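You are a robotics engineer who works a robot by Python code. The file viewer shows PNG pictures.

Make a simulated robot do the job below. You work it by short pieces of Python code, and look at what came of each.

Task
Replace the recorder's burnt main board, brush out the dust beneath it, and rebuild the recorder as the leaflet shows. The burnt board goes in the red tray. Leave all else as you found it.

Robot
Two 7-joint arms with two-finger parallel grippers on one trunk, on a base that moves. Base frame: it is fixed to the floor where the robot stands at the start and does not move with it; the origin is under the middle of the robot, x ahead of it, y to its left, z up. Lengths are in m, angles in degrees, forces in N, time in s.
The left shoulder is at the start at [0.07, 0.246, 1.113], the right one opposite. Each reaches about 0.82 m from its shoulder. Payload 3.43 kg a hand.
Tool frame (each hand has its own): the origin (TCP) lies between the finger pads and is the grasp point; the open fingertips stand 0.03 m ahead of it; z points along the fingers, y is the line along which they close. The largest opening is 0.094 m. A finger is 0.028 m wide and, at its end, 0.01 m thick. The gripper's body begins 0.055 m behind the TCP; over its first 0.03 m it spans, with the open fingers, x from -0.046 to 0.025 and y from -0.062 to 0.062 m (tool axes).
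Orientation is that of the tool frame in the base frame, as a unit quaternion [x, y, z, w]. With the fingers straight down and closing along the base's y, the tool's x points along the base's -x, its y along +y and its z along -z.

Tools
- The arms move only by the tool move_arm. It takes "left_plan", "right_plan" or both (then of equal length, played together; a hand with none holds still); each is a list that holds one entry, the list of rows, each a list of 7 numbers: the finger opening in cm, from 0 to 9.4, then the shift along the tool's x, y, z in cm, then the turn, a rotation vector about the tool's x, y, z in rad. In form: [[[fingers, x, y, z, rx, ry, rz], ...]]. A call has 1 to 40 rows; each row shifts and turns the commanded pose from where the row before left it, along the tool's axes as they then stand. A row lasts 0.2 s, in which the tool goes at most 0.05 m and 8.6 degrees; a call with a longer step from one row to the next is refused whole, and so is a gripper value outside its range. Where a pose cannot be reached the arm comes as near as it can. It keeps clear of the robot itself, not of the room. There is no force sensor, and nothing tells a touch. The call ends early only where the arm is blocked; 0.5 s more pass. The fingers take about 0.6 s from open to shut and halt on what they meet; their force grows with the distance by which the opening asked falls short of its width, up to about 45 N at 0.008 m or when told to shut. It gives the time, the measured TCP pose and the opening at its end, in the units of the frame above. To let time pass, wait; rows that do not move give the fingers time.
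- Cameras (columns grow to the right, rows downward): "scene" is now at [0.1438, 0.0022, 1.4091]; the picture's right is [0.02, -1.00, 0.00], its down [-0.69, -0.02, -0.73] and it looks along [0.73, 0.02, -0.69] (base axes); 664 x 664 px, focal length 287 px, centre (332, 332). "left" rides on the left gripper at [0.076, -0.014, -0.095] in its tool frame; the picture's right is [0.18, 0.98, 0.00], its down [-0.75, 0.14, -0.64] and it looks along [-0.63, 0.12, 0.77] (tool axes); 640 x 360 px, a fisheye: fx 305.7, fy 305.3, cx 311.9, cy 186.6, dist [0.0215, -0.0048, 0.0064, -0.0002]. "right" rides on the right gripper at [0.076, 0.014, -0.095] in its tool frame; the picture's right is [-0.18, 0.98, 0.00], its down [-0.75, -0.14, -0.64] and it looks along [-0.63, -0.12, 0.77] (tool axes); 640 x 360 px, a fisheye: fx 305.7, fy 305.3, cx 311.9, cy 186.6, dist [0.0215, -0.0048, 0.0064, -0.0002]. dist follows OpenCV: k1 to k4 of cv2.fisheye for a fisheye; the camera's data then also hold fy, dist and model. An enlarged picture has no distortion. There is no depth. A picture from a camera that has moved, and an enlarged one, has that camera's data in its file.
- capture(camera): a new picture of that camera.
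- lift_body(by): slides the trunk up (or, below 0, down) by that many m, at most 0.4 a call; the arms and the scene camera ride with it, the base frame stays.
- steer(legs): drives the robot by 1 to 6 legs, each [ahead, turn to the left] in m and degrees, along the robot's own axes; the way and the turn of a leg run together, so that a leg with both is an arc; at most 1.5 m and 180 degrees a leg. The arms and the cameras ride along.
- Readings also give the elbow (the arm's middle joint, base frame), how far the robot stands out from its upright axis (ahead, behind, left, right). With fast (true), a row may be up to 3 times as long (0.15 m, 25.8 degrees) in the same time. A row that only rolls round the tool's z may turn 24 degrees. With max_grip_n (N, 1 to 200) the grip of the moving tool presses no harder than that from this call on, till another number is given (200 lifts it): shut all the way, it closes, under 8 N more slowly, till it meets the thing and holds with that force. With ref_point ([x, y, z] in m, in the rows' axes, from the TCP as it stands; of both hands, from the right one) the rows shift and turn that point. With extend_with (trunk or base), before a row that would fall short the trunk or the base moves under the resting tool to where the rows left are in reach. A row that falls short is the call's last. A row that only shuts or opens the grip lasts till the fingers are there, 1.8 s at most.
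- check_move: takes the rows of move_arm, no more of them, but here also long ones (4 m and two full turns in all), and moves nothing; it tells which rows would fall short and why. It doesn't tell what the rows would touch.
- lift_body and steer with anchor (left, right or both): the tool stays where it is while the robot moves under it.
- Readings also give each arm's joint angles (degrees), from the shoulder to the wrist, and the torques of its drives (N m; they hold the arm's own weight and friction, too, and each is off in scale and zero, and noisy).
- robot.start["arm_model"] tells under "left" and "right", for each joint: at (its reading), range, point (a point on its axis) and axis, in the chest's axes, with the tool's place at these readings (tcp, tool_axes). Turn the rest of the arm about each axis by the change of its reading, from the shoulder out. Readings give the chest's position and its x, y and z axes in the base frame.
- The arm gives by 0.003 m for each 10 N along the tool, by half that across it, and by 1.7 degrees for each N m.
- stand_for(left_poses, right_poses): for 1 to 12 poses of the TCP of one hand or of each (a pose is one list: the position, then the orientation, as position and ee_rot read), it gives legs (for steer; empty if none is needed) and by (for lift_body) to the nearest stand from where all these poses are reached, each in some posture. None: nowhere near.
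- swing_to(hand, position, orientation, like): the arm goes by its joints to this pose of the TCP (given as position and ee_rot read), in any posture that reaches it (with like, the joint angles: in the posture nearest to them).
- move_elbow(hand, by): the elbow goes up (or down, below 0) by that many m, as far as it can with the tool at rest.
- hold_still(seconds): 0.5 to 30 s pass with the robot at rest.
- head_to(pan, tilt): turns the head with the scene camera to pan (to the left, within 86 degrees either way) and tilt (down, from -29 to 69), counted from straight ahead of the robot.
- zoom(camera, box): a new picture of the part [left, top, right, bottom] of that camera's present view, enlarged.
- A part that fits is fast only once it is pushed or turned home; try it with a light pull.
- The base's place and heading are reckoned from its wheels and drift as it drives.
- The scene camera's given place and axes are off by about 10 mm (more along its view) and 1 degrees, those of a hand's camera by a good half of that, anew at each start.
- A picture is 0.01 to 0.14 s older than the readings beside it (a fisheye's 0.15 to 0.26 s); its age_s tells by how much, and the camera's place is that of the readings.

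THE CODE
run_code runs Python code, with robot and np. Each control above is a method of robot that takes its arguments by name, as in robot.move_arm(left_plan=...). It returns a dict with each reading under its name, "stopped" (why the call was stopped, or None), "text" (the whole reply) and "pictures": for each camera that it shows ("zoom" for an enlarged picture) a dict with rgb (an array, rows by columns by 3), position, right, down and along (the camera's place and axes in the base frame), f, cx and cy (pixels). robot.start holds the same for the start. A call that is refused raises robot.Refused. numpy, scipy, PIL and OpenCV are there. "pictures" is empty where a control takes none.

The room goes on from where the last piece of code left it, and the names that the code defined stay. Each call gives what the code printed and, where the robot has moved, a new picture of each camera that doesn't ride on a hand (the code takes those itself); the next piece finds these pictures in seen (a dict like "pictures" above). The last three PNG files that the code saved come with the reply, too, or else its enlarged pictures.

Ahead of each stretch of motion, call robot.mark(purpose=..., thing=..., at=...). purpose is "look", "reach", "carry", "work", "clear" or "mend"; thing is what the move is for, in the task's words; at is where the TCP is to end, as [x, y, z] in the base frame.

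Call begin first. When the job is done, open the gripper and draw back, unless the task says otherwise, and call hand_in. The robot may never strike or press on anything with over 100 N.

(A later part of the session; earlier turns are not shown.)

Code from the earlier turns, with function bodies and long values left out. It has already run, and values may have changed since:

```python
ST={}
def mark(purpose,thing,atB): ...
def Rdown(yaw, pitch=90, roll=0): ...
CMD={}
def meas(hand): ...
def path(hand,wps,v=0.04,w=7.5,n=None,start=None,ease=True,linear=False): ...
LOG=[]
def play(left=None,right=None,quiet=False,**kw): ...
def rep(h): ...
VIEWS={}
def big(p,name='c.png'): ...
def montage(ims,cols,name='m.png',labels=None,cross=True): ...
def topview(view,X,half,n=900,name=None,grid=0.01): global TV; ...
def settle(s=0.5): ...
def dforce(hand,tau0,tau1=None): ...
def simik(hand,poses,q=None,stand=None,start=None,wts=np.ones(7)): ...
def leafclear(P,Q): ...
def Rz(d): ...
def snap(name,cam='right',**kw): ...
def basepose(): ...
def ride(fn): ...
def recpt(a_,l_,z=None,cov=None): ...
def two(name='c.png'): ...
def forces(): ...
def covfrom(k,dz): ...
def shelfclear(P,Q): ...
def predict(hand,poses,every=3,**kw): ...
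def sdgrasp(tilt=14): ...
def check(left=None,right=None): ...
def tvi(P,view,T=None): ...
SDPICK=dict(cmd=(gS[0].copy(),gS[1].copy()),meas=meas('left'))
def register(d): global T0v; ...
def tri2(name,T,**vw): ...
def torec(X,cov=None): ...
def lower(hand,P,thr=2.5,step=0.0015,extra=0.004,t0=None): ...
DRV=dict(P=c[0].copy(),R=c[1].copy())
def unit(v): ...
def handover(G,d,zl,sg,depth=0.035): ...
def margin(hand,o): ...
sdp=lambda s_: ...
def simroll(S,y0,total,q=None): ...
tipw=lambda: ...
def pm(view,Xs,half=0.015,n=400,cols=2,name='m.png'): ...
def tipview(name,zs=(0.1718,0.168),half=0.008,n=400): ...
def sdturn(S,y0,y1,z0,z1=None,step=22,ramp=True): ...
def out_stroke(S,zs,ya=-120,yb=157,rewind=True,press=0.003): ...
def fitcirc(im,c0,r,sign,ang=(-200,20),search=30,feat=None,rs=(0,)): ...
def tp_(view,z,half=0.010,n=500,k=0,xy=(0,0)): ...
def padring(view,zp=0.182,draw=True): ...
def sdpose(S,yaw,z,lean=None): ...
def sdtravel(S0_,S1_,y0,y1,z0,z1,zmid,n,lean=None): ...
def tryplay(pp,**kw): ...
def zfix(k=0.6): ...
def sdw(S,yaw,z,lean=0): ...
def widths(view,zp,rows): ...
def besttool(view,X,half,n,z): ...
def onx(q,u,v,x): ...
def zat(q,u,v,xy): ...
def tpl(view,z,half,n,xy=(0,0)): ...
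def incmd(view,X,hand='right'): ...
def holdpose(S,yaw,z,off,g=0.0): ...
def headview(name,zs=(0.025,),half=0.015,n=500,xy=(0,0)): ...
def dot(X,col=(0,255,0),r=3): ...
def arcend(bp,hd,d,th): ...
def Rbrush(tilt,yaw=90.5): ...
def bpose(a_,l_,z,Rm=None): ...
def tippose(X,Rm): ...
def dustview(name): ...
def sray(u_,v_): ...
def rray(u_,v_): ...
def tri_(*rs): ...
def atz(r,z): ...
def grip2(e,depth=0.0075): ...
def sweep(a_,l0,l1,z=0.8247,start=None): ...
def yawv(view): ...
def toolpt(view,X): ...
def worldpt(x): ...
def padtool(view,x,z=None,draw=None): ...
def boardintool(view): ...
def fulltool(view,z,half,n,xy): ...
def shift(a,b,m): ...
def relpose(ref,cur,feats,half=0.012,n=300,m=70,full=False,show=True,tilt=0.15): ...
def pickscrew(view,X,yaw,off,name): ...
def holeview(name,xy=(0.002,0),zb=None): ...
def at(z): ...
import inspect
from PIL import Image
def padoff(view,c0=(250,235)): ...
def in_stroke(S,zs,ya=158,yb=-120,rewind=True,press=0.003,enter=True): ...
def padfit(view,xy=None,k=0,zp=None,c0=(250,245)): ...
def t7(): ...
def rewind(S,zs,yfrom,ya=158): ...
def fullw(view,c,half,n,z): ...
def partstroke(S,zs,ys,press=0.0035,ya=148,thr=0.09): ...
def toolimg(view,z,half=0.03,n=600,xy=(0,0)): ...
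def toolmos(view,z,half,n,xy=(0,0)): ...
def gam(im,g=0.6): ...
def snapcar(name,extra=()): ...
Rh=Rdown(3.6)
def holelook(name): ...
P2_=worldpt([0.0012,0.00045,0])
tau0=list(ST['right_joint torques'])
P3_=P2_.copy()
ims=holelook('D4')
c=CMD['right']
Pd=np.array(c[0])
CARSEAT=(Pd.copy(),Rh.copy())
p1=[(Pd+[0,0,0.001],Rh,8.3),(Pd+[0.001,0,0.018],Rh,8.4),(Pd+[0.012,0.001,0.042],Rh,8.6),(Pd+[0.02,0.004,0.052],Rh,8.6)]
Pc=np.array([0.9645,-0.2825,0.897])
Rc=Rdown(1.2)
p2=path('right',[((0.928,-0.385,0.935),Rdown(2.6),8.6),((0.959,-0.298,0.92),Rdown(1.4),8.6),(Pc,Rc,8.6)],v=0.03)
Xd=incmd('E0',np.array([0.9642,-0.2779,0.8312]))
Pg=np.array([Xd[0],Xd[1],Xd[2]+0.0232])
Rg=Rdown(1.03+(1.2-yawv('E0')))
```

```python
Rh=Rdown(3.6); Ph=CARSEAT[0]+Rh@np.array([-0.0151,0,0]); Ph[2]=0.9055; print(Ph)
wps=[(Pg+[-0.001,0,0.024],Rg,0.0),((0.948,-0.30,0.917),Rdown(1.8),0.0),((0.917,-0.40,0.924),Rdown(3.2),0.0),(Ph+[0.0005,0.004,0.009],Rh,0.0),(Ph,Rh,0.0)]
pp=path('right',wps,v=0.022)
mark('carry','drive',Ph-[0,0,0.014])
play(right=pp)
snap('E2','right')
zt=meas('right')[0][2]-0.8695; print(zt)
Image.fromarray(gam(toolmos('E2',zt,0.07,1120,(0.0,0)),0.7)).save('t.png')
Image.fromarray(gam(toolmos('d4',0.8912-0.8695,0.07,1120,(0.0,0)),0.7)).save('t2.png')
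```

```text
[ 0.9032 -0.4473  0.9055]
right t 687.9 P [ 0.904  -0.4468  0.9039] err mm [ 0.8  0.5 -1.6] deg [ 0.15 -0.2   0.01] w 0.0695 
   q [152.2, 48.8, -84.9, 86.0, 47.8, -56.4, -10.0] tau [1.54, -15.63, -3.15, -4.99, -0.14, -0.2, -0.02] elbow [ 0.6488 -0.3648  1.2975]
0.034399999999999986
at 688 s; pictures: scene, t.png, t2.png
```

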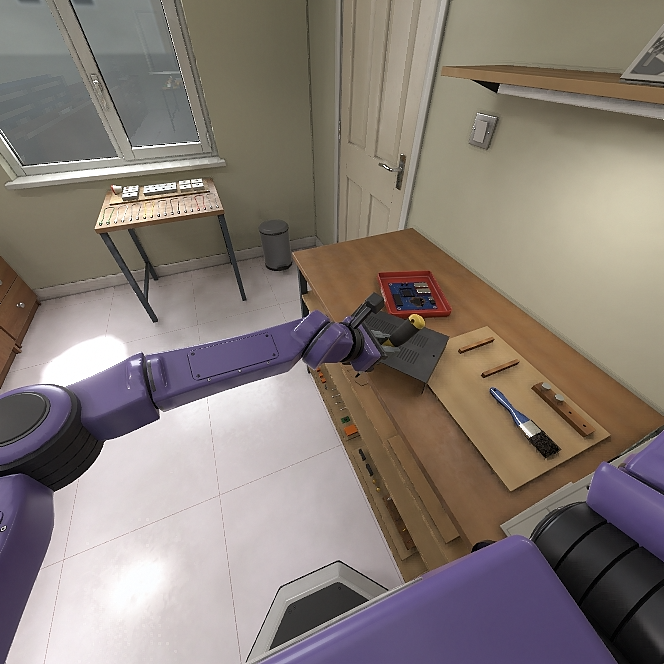

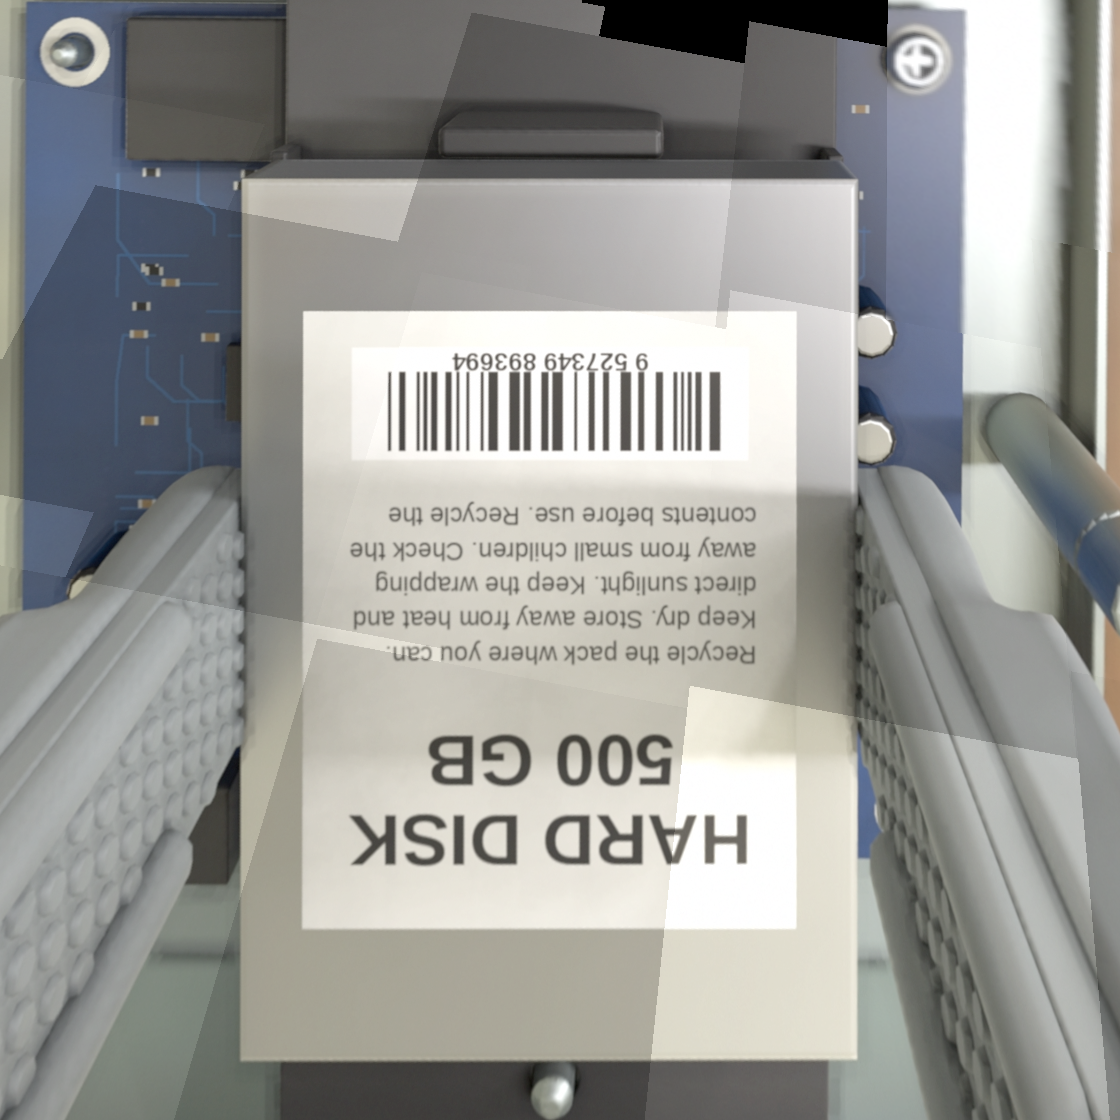

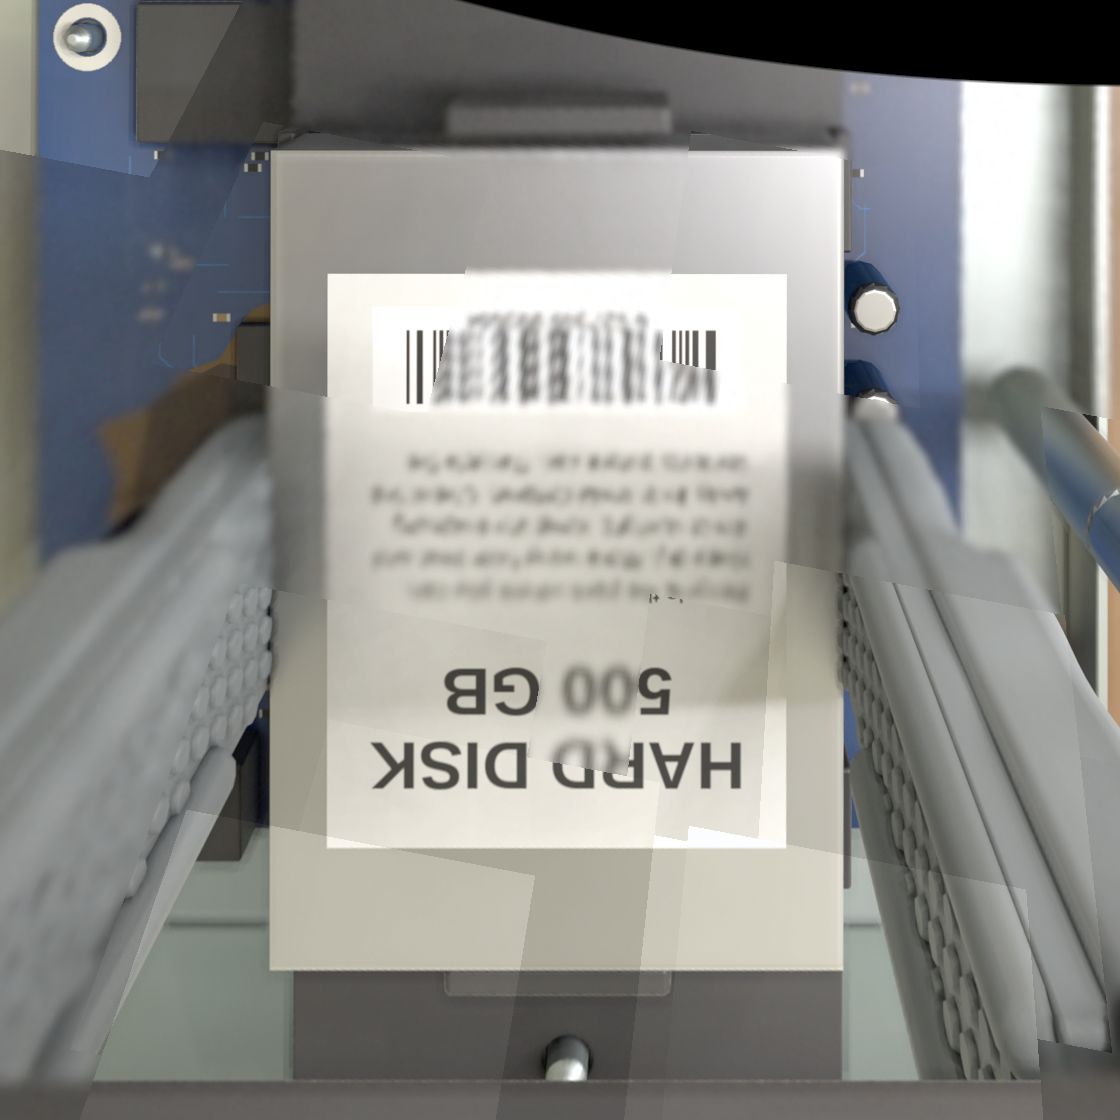

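```python
P1_=worldpt([-0.00045,-0.0014,0]); Rh=Rdown(3.6-0.27)
play(right=[(P1_+[0,0,-0.001],Rh,0.0),(P1_+[0,0,-0.004],Rh,0.0),(P1_+[0,0,-0.004],Rh,0.0)])
tau0=list(ST['right_joint torques'])
snap('E3','right',at=[worldpt([0.052,0,0.032]),worldpt([0.052,0.035,0.035]),worldpt([0.052,-0.035,0.035]),worldpt([-0.075,0.03,0.04]),worldpt([-0.075,-0.03,0.04])],h=40)
zt=meas('right')[0][2]-0.8695; print(zt)
im=gam(toolmos('E3',zt,0.07,1400,(0.0,0)),0.7)
Image.fromarray(np.vstack([im[80:280,250:1150],im[1250:1400,250:1150]])).resize((1350,525),Image.LANCZOS).save('t.png')
```

```text
right t 688.6 P [ 0.9034 -0.447   0.899 ] err mm [-0.3  1.6 -2.5] deg [ 0.15 -0.2   0.21] w 0.0695 
   q [152.1, 49.4, -84.8, 85.7, 47.8, -56.1, -9.8] tau [1.51, -15.84, -3.39, -5.6, 0.05, 0.08, 0.03] elbow [ 0.6511 -0.3667  1.2942]
0.02949999999999997
at 689 s; pictures: scene, t.png
```

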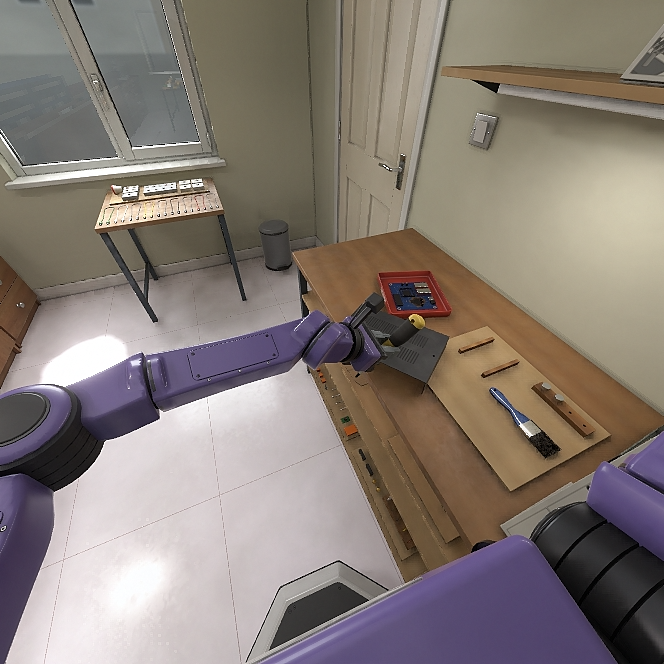

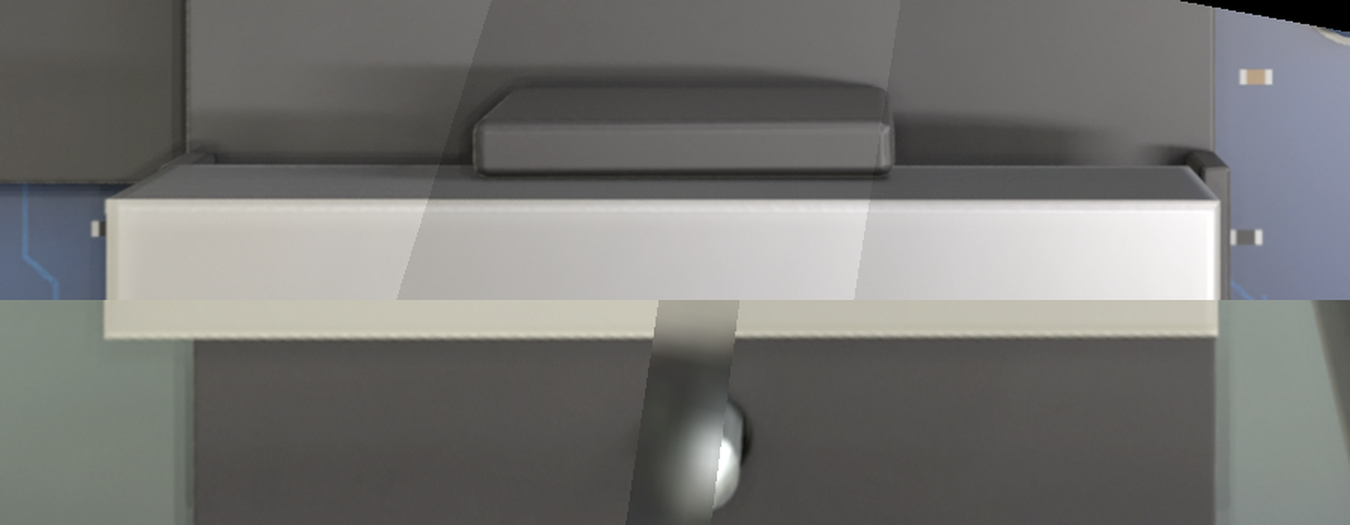

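```python
P2_=worldpt([-0.0004,0.00055,0])
play(right=[(P2_+[0,0,-0.001],Rh,0.0)],quiet=True)
P3_=P2_.copy(); P3_[2]=0.8930
f=lower('right',P3_,thr=3.5,step=0.0015,extra=0.0046,t0=tau0)
snap('E4','right')
a_=gam(toolmos('E4',0.022,0.07,840,(0.0,0)),0.7); b_=gam(toolmos('d3',0.0189,0.07,840,(0.0016,0)),0.7)
montage([a_,b_],2,'m.png',cross=False)
```

```text
z cmd 0.893 read 0.8921 F [-0.8  0.5  0.1]
z cmd 0.8915 read 0.8918 F [ 0.2  0.6 -3.8]
at 691 s; pictures: scene, m.png
```

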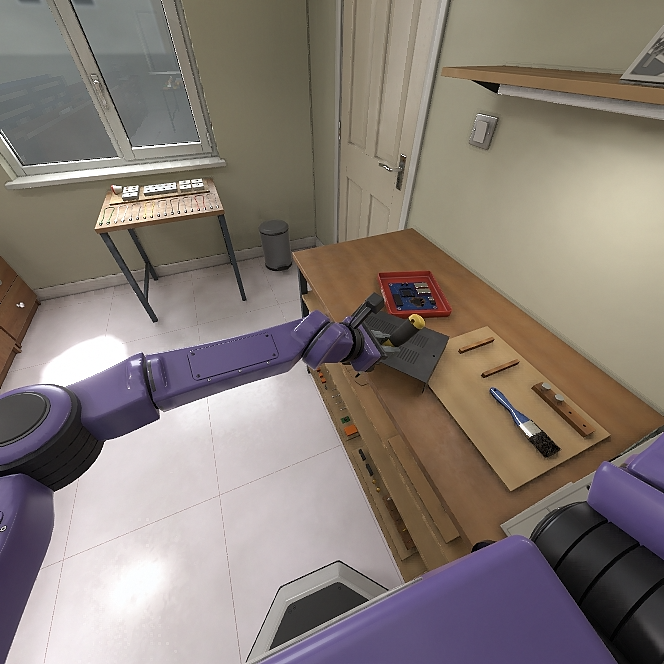

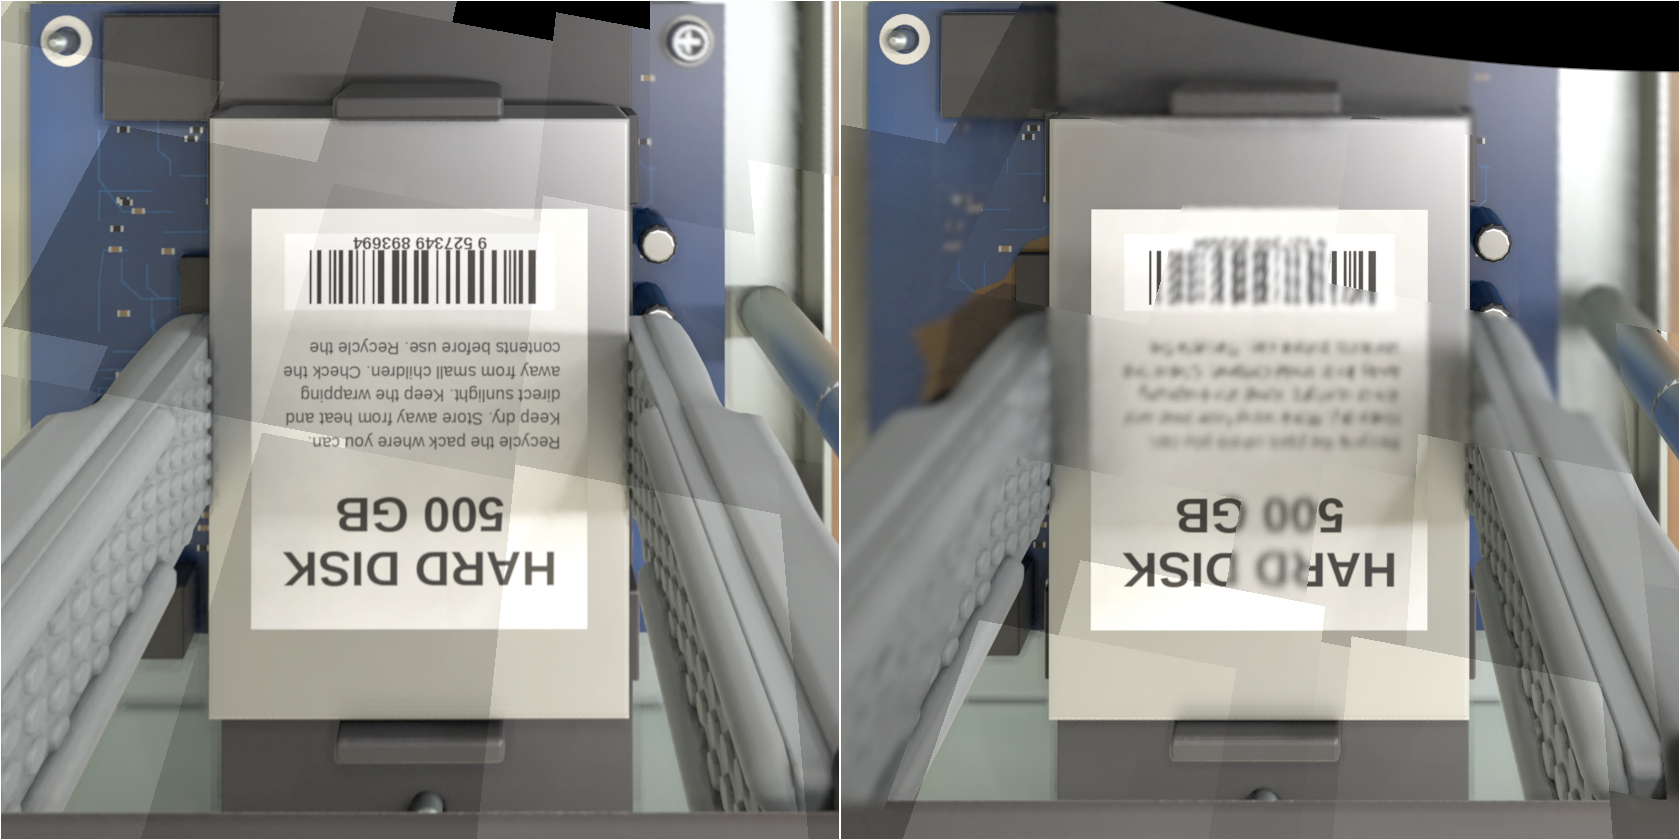

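```python
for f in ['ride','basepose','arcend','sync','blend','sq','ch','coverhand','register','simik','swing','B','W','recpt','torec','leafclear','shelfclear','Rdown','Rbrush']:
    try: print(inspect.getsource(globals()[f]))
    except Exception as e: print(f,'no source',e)
np.set_printoptions(precision=4,suppress=True)
for k in ['GR','GL','COVPOSE','COVD','SDPICK','DEL','DEL2','REC','STAND0','SDL']: print(k,globals()[k])
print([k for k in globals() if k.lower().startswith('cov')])
print(type(LOG),len(LOG))
print({k:ST[k] for k in ST if 'joint' not in k})
```

```text
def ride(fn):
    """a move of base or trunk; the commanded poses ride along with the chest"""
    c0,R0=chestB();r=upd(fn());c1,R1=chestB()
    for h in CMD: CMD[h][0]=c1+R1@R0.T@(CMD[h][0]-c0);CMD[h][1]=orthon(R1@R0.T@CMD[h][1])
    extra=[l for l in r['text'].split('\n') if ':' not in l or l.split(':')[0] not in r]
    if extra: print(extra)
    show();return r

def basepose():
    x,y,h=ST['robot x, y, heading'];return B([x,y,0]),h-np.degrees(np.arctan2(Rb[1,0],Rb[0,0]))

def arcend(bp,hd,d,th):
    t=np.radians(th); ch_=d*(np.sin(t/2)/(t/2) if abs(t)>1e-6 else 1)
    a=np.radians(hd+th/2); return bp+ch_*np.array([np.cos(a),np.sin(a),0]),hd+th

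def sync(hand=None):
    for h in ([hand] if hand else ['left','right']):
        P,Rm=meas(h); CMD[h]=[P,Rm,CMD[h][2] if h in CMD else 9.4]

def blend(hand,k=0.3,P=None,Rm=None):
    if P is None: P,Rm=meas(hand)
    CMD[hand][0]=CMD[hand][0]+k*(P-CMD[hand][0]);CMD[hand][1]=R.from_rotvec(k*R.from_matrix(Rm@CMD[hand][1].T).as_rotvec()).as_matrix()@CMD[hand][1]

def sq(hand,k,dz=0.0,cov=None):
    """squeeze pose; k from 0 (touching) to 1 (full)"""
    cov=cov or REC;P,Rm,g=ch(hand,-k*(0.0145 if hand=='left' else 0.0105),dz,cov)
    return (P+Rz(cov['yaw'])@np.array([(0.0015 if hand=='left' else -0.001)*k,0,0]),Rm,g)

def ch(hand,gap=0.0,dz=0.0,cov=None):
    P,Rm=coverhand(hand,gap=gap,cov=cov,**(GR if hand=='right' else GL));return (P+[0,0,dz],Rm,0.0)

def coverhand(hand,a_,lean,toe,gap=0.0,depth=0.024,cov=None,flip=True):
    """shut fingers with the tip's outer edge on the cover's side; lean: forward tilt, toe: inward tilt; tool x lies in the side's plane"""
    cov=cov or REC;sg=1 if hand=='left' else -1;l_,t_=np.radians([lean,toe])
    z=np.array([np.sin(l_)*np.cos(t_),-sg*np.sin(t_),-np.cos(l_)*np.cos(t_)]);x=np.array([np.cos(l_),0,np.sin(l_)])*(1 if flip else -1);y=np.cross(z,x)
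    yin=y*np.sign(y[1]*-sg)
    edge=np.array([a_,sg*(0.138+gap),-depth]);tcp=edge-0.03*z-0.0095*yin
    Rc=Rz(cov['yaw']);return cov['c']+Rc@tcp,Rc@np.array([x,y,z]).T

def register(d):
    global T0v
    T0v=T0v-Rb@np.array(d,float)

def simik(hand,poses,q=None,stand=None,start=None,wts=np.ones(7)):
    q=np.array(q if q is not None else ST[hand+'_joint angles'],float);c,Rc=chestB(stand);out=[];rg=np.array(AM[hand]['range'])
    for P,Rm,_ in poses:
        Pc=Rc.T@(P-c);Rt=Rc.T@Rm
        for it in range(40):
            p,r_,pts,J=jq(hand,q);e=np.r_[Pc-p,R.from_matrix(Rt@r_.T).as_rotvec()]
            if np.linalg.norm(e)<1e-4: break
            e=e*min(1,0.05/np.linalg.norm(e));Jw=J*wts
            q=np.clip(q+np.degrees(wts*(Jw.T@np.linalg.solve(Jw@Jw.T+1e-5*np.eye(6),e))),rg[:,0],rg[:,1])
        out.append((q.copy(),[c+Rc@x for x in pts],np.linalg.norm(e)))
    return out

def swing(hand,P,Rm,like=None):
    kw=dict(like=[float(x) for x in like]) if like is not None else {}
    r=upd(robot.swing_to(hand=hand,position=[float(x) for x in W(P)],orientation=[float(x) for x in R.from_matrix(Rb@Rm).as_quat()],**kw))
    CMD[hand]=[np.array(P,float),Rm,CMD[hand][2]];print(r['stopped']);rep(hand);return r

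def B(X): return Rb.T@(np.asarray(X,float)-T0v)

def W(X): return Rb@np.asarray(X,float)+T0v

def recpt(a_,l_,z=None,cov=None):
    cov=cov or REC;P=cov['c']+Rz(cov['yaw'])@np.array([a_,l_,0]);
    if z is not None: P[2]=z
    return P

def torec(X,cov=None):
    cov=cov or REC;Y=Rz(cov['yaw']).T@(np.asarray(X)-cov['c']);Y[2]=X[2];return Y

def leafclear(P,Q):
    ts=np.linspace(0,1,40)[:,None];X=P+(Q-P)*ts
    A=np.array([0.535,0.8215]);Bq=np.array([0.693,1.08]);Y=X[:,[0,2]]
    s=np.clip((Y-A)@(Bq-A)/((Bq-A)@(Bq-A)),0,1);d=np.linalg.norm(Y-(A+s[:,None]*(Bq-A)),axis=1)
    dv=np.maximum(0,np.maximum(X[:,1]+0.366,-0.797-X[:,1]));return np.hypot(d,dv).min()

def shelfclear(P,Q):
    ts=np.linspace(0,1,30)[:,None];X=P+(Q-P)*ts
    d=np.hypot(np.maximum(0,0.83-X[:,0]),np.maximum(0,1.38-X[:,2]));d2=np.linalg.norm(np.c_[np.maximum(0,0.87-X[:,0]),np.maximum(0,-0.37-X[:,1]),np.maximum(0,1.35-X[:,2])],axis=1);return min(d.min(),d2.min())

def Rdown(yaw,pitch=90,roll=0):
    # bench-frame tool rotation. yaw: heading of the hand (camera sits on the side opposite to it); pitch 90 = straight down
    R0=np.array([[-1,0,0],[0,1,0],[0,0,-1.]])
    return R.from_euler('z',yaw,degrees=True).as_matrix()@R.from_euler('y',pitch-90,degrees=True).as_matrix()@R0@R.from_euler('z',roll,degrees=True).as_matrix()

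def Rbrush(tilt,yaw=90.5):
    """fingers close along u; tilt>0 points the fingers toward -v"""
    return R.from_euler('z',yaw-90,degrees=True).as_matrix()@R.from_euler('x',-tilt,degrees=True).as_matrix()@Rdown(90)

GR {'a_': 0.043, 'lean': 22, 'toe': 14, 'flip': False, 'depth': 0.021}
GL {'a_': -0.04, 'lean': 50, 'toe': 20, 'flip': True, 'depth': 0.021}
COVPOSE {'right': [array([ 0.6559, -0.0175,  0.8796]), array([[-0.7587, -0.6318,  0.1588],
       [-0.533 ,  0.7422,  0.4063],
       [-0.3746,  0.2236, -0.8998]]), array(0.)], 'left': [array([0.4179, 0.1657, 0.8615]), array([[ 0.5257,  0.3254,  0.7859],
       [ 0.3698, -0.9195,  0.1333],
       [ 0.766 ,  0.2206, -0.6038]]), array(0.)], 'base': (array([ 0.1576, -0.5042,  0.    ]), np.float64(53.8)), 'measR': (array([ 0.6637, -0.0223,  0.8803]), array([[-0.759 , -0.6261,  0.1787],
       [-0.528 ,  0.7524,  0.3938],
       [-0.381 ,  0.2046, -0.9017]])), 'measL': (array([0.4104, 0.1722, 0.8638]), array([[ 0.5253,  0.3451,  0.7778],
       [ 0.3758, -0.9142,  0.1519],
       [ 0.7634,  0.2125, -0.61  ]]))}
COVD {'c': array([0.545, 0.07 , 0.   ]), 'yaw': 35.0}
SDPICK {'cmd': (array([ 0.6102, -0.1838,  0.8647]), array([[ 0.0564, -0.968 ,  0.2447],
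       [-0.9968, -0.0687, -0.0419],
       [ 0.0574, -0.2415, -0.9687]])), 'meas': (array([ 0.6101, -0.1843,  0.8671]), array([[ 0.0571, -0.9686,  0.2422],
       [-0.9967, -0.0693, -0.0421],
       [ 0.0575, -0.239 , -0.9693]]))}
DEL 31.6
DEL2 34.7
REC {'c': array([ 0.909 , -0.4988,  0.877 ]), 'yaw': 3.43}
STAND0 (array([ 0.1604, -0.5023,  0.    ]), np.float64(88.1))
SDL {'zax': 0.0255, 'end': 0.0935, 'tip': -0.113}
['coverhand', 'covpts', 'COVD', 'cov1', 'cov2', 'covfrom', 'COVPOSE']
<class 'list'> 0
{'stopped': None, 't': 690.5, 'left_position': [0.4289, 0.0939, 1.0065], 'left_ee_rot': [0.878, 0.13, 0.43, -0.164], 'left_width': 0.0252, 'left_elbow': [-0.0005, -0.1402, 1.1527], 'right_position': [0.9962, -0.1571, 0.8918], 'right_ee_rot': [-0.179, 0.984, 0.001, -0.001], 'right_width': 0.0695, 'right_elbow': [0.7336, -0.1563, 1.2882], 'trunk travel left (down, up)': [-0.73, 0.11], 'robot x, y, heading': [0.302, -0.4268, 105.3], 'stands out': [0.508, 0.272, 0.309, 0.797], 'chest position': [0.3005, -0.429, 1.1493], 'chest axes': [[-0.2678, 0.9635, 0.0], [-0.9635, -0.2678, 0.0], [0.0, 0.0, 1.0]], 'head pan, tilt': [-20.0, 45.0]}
at 691 s; pictures: none, as the robot has not moved
```

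```python
bp,hd=basepose(); print(bp,hd)
TURN=53.8-hd; DD=-0.009
bp1,hd1=arcend(bp,hd,DD,TURN); print(bp1,hd1)
def back(P,Rm,bp_from,hd_from,bp_to,hd_to):
    Rr=Rz(hd_to-hd_from); return bp_to+Rr@(np.array(P)-bp_from),Rr@Rm
Pl1=SDPICK['cmd'][0]+[0,0,0.085]; Rl1=SDPICK['cmd'][1]
Pl0,Rl0=back(Pl1,Rl1,bp1,hd1,bp,hd); print(Pl0)
pl=path('left',[(Pl0,Rl0,0.0)],v=0.03,w=6.5)
o=predict('left',pl,every=3)
for p in pl[::2]: print('tip',np.round(p[0]+p[1]@np.array([-0.113,0,0.0255]),3),'fing',np.round(p[0]+p[1][:,2]*0.03,3))
c=CMD['right']; Pd=np.array(c[0]); DRVSEAT=(Pd.copy(),Rh.copy())
W1=np.array([0.83,-0.23,0.99]); RW1=Rdown(20)
p0=[(Pd+[0,0,-0.0008],Rh,0.0),(Pd+[0,0,0.0005],Rh,7.8),(Pd+[0,0,0.018],Rh,7.8)]
pr=path('right',[(Pd+[-0.003,0.008,0.05],Rh,6.5),((0.87,-0.35,0.975),Rdown(10),3.0),(W1,RW1,0.0)],v=0.03,start=p0[-1])
o=predict('right',p0+pr,every=4); q=o[-1][0]
for h_ in (80,70,60,53.8):
    oo=simik('right',[(W1,RW1,0)],q=q,stand=(bp,h_,None) if False else None) if False else None
print(len(pl),len(pr))
for n_ in ['L0','L1','L2','L3','L4','d0','cR2','u0L','y0L']: print(n_,VIEWS[n_]['cam'],np.round(VIEWS[n_]['pose'][0],4),VIEWS[n_]['w'],VIEWS[n_]['base'],len(VIEWS[n_]['tiles']))
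```

```text
[ 0.1617 -0.4967  0.    ] 87.8
[ 0.1588 -0.505   0.    ] 53.8
[0.3563 0.0221 0.9497]
0 [ 92.  -1.  83.  80.  78.  35. -15.] elbow [-0.039 -0.133  1.157] wrist [ 0.287 -0.064  1.118] leaf 0.475 shelf 0.603 err 0.0
3 [ 94.  -3.  82.  74.  89.  49. -46.] elbow [-0.031 -0.134  1.166] wrist [ 0.287 -0.034  1.13 ] leaf 0.498 shelf 0.597 err 0.0
6 [ 97.  -6.  79.  66.  92.  61. -69.] elbow [-0.013 -0.139  1.178] wrist [ 0.295 -0.013  1.137] leaf 0.511 shelf 0.588 err 0.0
9 [100. -11.  74.  59.  91.  71. -88.] elbow [ 0.009 -0.147  1.188] wrist [ 0.307 -0.     1.137] leaf 0.512 shelf 0.577 err 0.0
11 [101. -14.  70.  55.  90.  75. -96.] elbow [ 0.021 -0.152  1.191] wrist [0.313 0.003 1.134] leaf 0.51 shelf 0.572 err 0.0
tip [ 0.386 -0.016  0.901] fing [ 0.459 -0.03   0.985]
tip [0.36 0.01 0.9 ] fing [ 0.442 -0.021  0.972]
tip [0.338 0.036 0.903] fing [ 0.424 -0.011  0.959]
tip [0.32  0.061 0.906] fing [ 0.405 -0.001  0.947]
tip [0.306 0.086 0.911] fing [0.387 0.01  0.935]
tip [0.296 0.109 0.917] fing [0.368 0.022 0.923]
0 [152.  51. -84.  85.  48. -55. -10.] elbow [ 0.654 -0.367  1.289] wrist [ 0.904 -0.448  1.081] leaf 0.136 shelf 0.183 err 0.0
4 [153.  43. -87.  88.  48. -61.  -7.] elbow [ 0.629 -0.356  1.32 ] wrist [ 0.899 -0.435  1.137] leaf 0.163 shelf 0.162 err 0.0
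8 [148.  29. -75.  95.  47. -62.  -1.] elbow [ 0.578 -0.31   1.349] wrist [ 0.862 -0.326  1.169] leaf 0.172 shelf 0.157 err 0.0
12 [144.  22. -64.  94.  47. -64.   4.] elbow [ 0.545 -0.278  1.351] wrist [ 0.83 -0.23  1.18] leaf 0.2 shelf 0.166 err 0.0
12 10
L0 left [0.4417 0.0568 0.9577] 0.0 [0.3052, -0.4343, 82.5] 21
L1 left [ 0.7488 -0.2851  0.9584] 0.0 [0.3044, -0.4311, 39.7] 21
L2 left [ 0.5943 -0.1831  0.9339] 0.0417 [0.3019, -0.4335, 71.3] 21
L3 left [ 0.6101 -0.1843  0.8671] 0.0256 [0.3019, -0.4335, 71.3] 5
L4 left [ 0.5713 -0.1842  0.9746] 0.0256 [0.3019, -0.4335, 71.3] 0
d0 right [ 0.8718 -0.4003  0.9859] 0.09 [0.3019, -0.4335, 71.3] 21
cR2 right [ 0.6636 -0.0217  0.9502] 0.0002 [0.3019, -0.4335, 71.3] 5
u0L left [ 0.4421 -0.0432  1.0078] 0.0502 [0.305, -0.4307, 105.6] 2
y0L left [ 0.4393 -0.038   1.0079] 0.0252 [0.302, -0.4268, 105.3] 1
at 691 s; pictures: none, as the robot has not moved
```

```python
q=o[-1][0]
for s in (0.25,0.5,0.75,1.0):
    b_=bp+(bp1-bp)*s
    qq,pts,e=simik('right',[(W1,RW1,0)],q=q,stand=(b_[0],b_[1],hd+TURN*s,1.149))[0]; q=qq
    print(np.round(qq),np.round(pts[3],3),round(min(leafclear(pts[3],pts[5]),leafclear(pts[1],pts[3])),3),round(e,4))
mark('work','drive',Pd); play(right=[p0[0]]*2,quiet=True); print(np.round(dforce('right',tau0),1))
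mark('clear','drive',W1)
play(right=p0[1:],quiet=True)
snap('E5','right')
a_=gam(toolmos('E5',0.022+0.018,0.07,840,(0.0,0)),0.7); Image.fromarray(a_).save('m.png')
```

```text
[139.  15. -53.  90.  47. -66.  10.] [ 0.547 -0.304  1.344] 0.195 0.0
[134.   9. -44.  84.  48. -69.  16.] [ 0.547 -0.33   1.331] 0.187 0.0
[129.   3. -36.  75.  50. -74.  22.] [ 0.549 -0.358  1.312] 0.176 0.0
[123.  -2. -29.  62.  51. -80.  30.] [ 0.553 -0.388  1.285] 0.161 0.0
[-1.7 -0.7 -4.5]
at 692 s; pictures: scene, m.png
```

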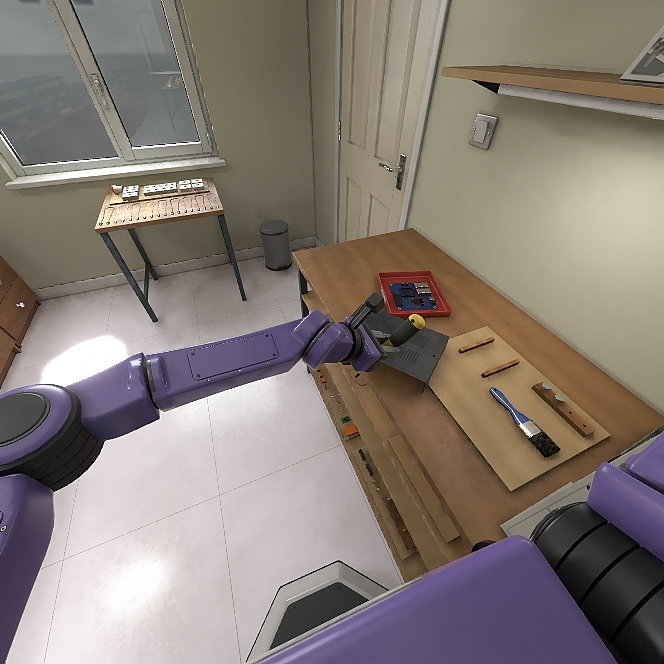

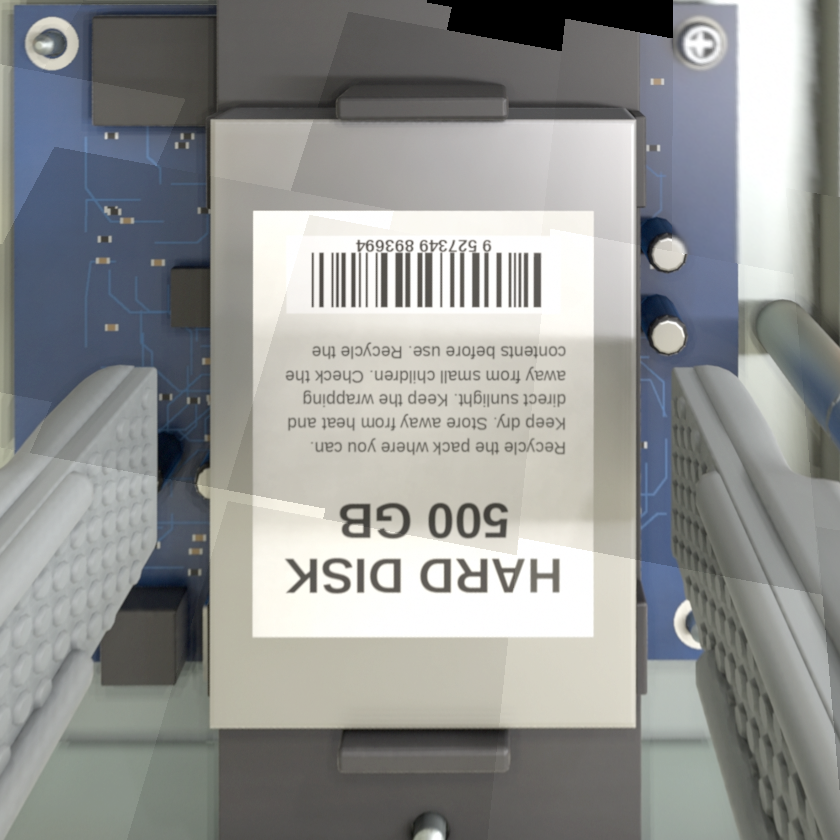

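```python
pr=path('right',[(Pd+[-0.003,0.008,0.05],Rh,6.5),((0.87,-0.35,0.975),Rdown(10),3.0),(W1,RW1,0.0)],n=12)
mark('carry','screwdriver',SDPICK['cmd'][0])
play(left=pl,right=pr)
snap('F0','right')
Wr=[np.array(CMD['right'][0]),np.array(CMD['right'][1]),CMD['right'][2]]
r=ride(lambda: robot.steer(legs=[[DD,float(TURN)]],anchor='right'))
CMD['right']=Wr
rep('right'); rep('left')
snap('F1','right'); snap('F1L','left')
two()
```

```text
left t 695.3 P [0.3567 0.0224 0.9499] err mm [0.4 0.3 0.2] deg [ 0.09  0.07 -0.15] w 0.0252 
   q [100.6, -13.6, 70.8, 55.5, 89.8, 75.6, -96.3] tau [18.74, 1.81, 8.14, -1.85, -0.19, -0.21, 0.31] elbow [ 0.0201 -0.153   1.1937]
right t 695.3 P [ 0.8305 -0.2301  0.989 ] err mm [ 0.5 -0.1 -1. ] deg [ 0.07 -0.22  0.16] w 0.0 
   q [144.2, 21.8, -63.6, 93.9, 45.7, -63.6, 4.5] tau [8.91, -11.03, -3.12, -5.54, 0.07, -0.01, 0.0] elbow [ 0.5462 -0.2785  1.3511]
t 701.0 stopped None | base [ 0.1566 -0.5064] 54.4 chest [ 0.1564 -0.5065  1.1503]
  left [ 0.6097 -0.1855  0.95  ] w 0.0252 q [100.5, -13.6, 70.9, 55.6, 89.4, 75.6, -96.2] elbow [ 0.2361 -0.1432  1.1894]
  right [ 0.8314 -0.2291  0.9873] w 0.0 q [122.2, -2.2, -29.8, 61.6, 50.9, -79.6, 29.7] elbow [ 0.5499 -0.3871  1.2826]
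right t 701.0 P [ 0.8314 -0.2291  0.9873] err mm [ 1.4  0.9 -2.7] deg [ 0.04 -0.11 -0.06] w 0.0 
   q [122.2, -2.2, -29.8, 61.6, 50.9, -79.6, 29.7] tau [18.14, -2.9, -2.85, -6.11, 0.01, 0.1, -0.05] elbow [ 0.5499 -0.3871  1.2826]
left t 701.0 P [ 0.6097 -0.1855  0.95  ] err mm [ 0.8 -0.6 -0.3] deg [ 0.03 -0.13  0.06] w 0.0252 
   q [100.5, -13.6, 70.9, 55.6, 89.4, 75.6, -96.2] tau [18.24, 1.99, 8.07, -1.64, -0.12, -0.18, 0.25] elbow [ 0.2361 -0.1432  1.1894]
at 701 s; pictures: scene, c.png
```

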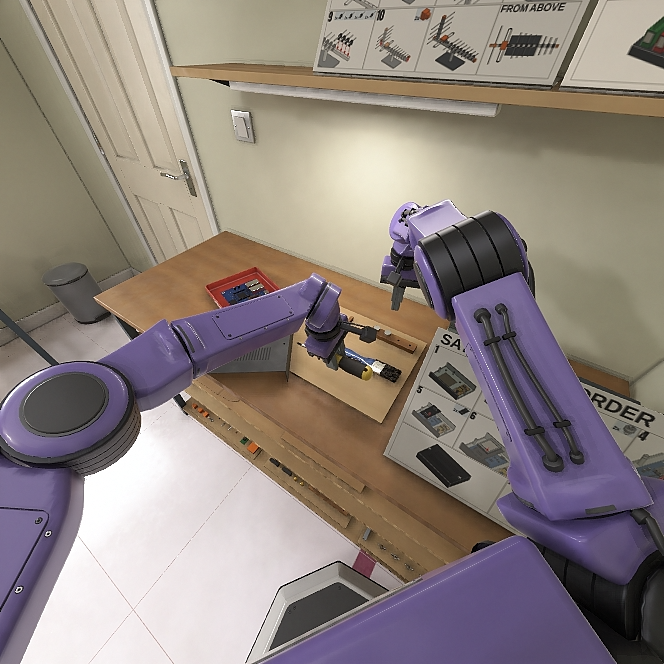

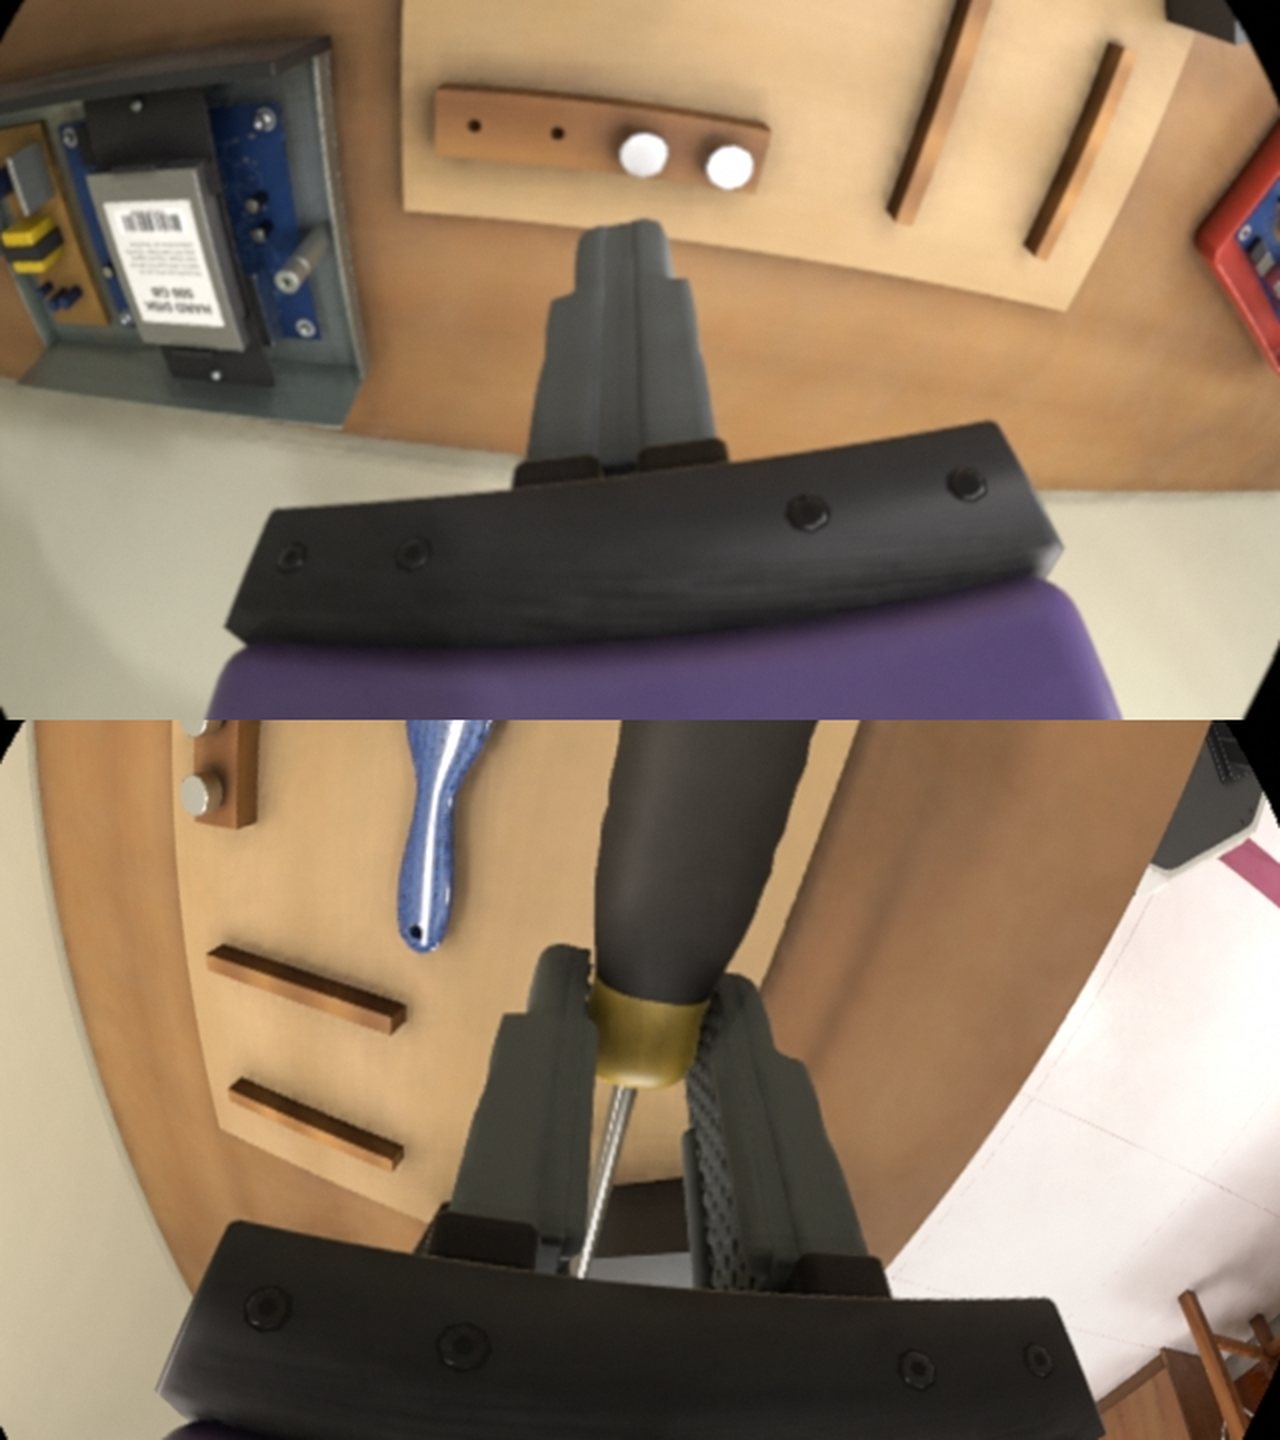

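```python
pts=[np.array([0.8365,-0.2942,0.842]),np.array([0.8358,-0.2591,0.842]),recpt(0,0.125,0.8746),recpt(0.076,0.049,0.861)]
ims=[]
for v in ['F0','F1']:
    for X in pts:
        ims.append(topview(v,X,0.012,300,grid=None))
montage(ims,4,'m.png')
Image.fromarray(np.vstack([VIEWS[n_]['full']['rgb'] for n_ in ['L3','L4','F1L']])).resize((960,1620),Image.LANCZOS).save('c.png')
```

```text
at 701 s; pictures: m.png, c.png
```

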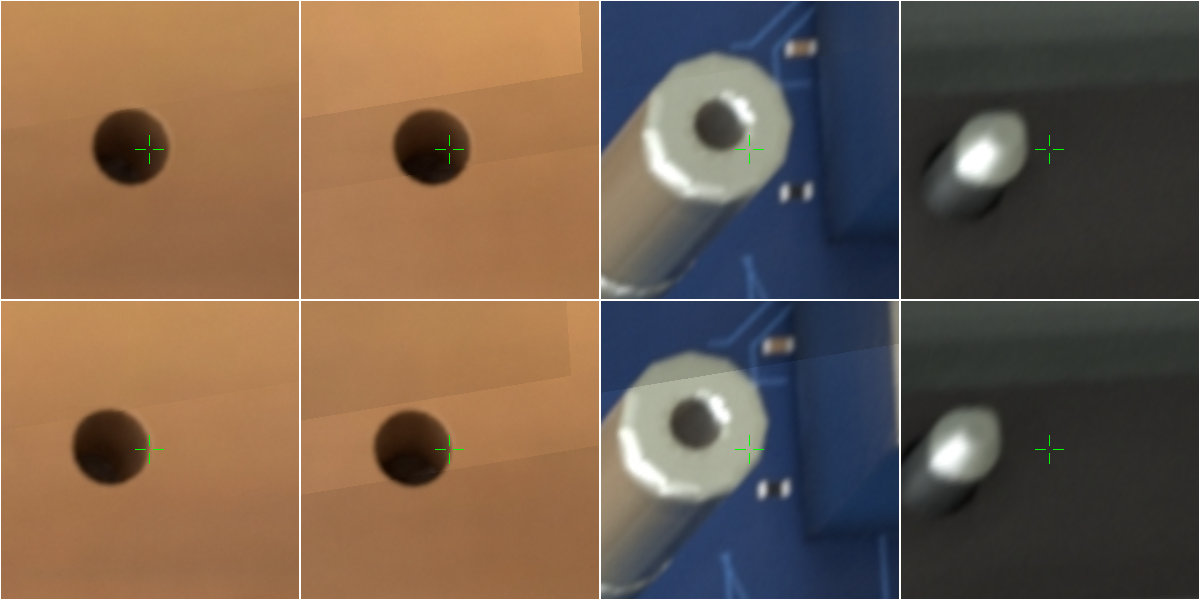

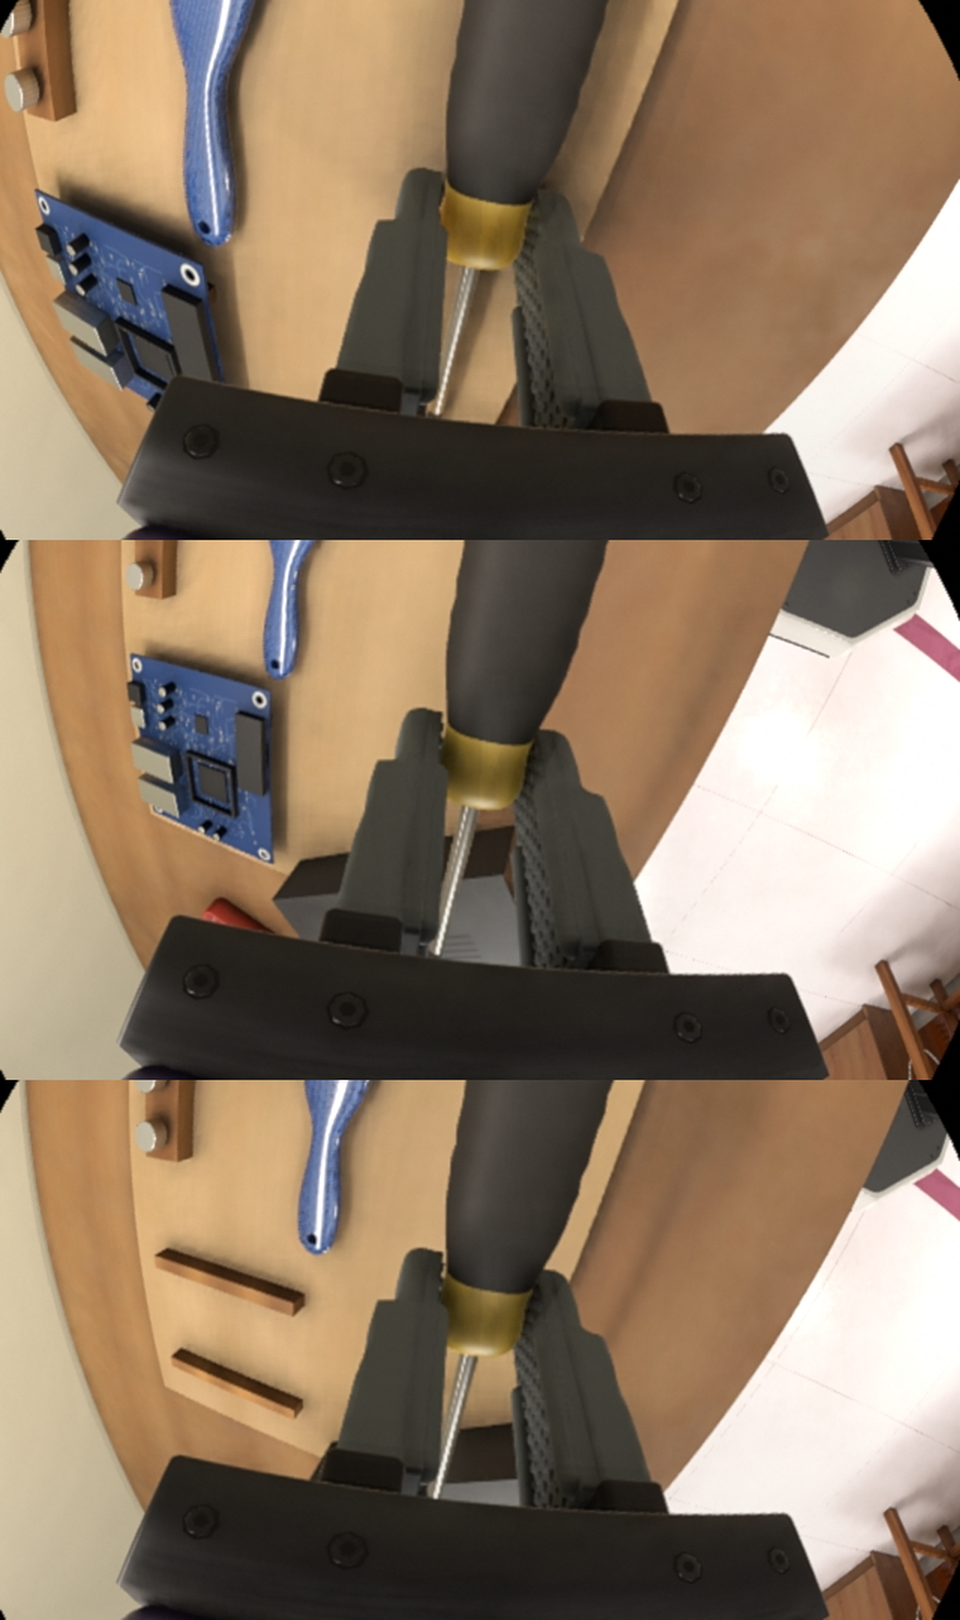

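```python
Ps=SDPICK['cmd'][0]+[0,0.002,0]; Rs=SDPICK['cmd'][1]
mark('carry','screwdriver',Ps)
play(left=path('left',[(Ps+[0,0,0.009],Rs,0.0)],n=5))
tau0=list(ST['left_joint torques'])
P3_=Ps.copy(); P3_[2]=0.8675
f=lower('left',P3_,thr=2.5,step=0.0015,extra=0.006,t0=tau0)
snap('F2L','left',tiles=False)
Image.fromarray(np.vstack([VIEWS[n_]['full']['rgb'] for n_ in ['L3','F2L']])).resize((1280,1440),Image.LANCZOS).save('c.png')
```

```text
left t 703.2 P [ 0.6126 -0.1832  0.8741] err mm [ 2.4 -1.3  0.4] deg [ 0.04 -0.13 -0.02] w 0.0252 
   q [91.5, -16.1, 67.5, 50.5, 87.0, 69.4, -95.6] tau [17.98, 0.43, 8.01, -0.96, -0.15, -0.29, 0.33] elbow [ 0.2435 -0.1486  1.1462]
z cmd 0.8675 read 0.8691 F [-0.5  0.5  0.3]
z cmd 0.866 read 0.8674 F [-0.1 -0.4 -0.4]
z cmd 0.8645 read 0.866 F [ 0.1 -0.2 -0.1]
z cmd 0.863 read 0.8657 F [ 0.5 -0.3 -3.2]
at 706 s; pictures: scene, c.png
```

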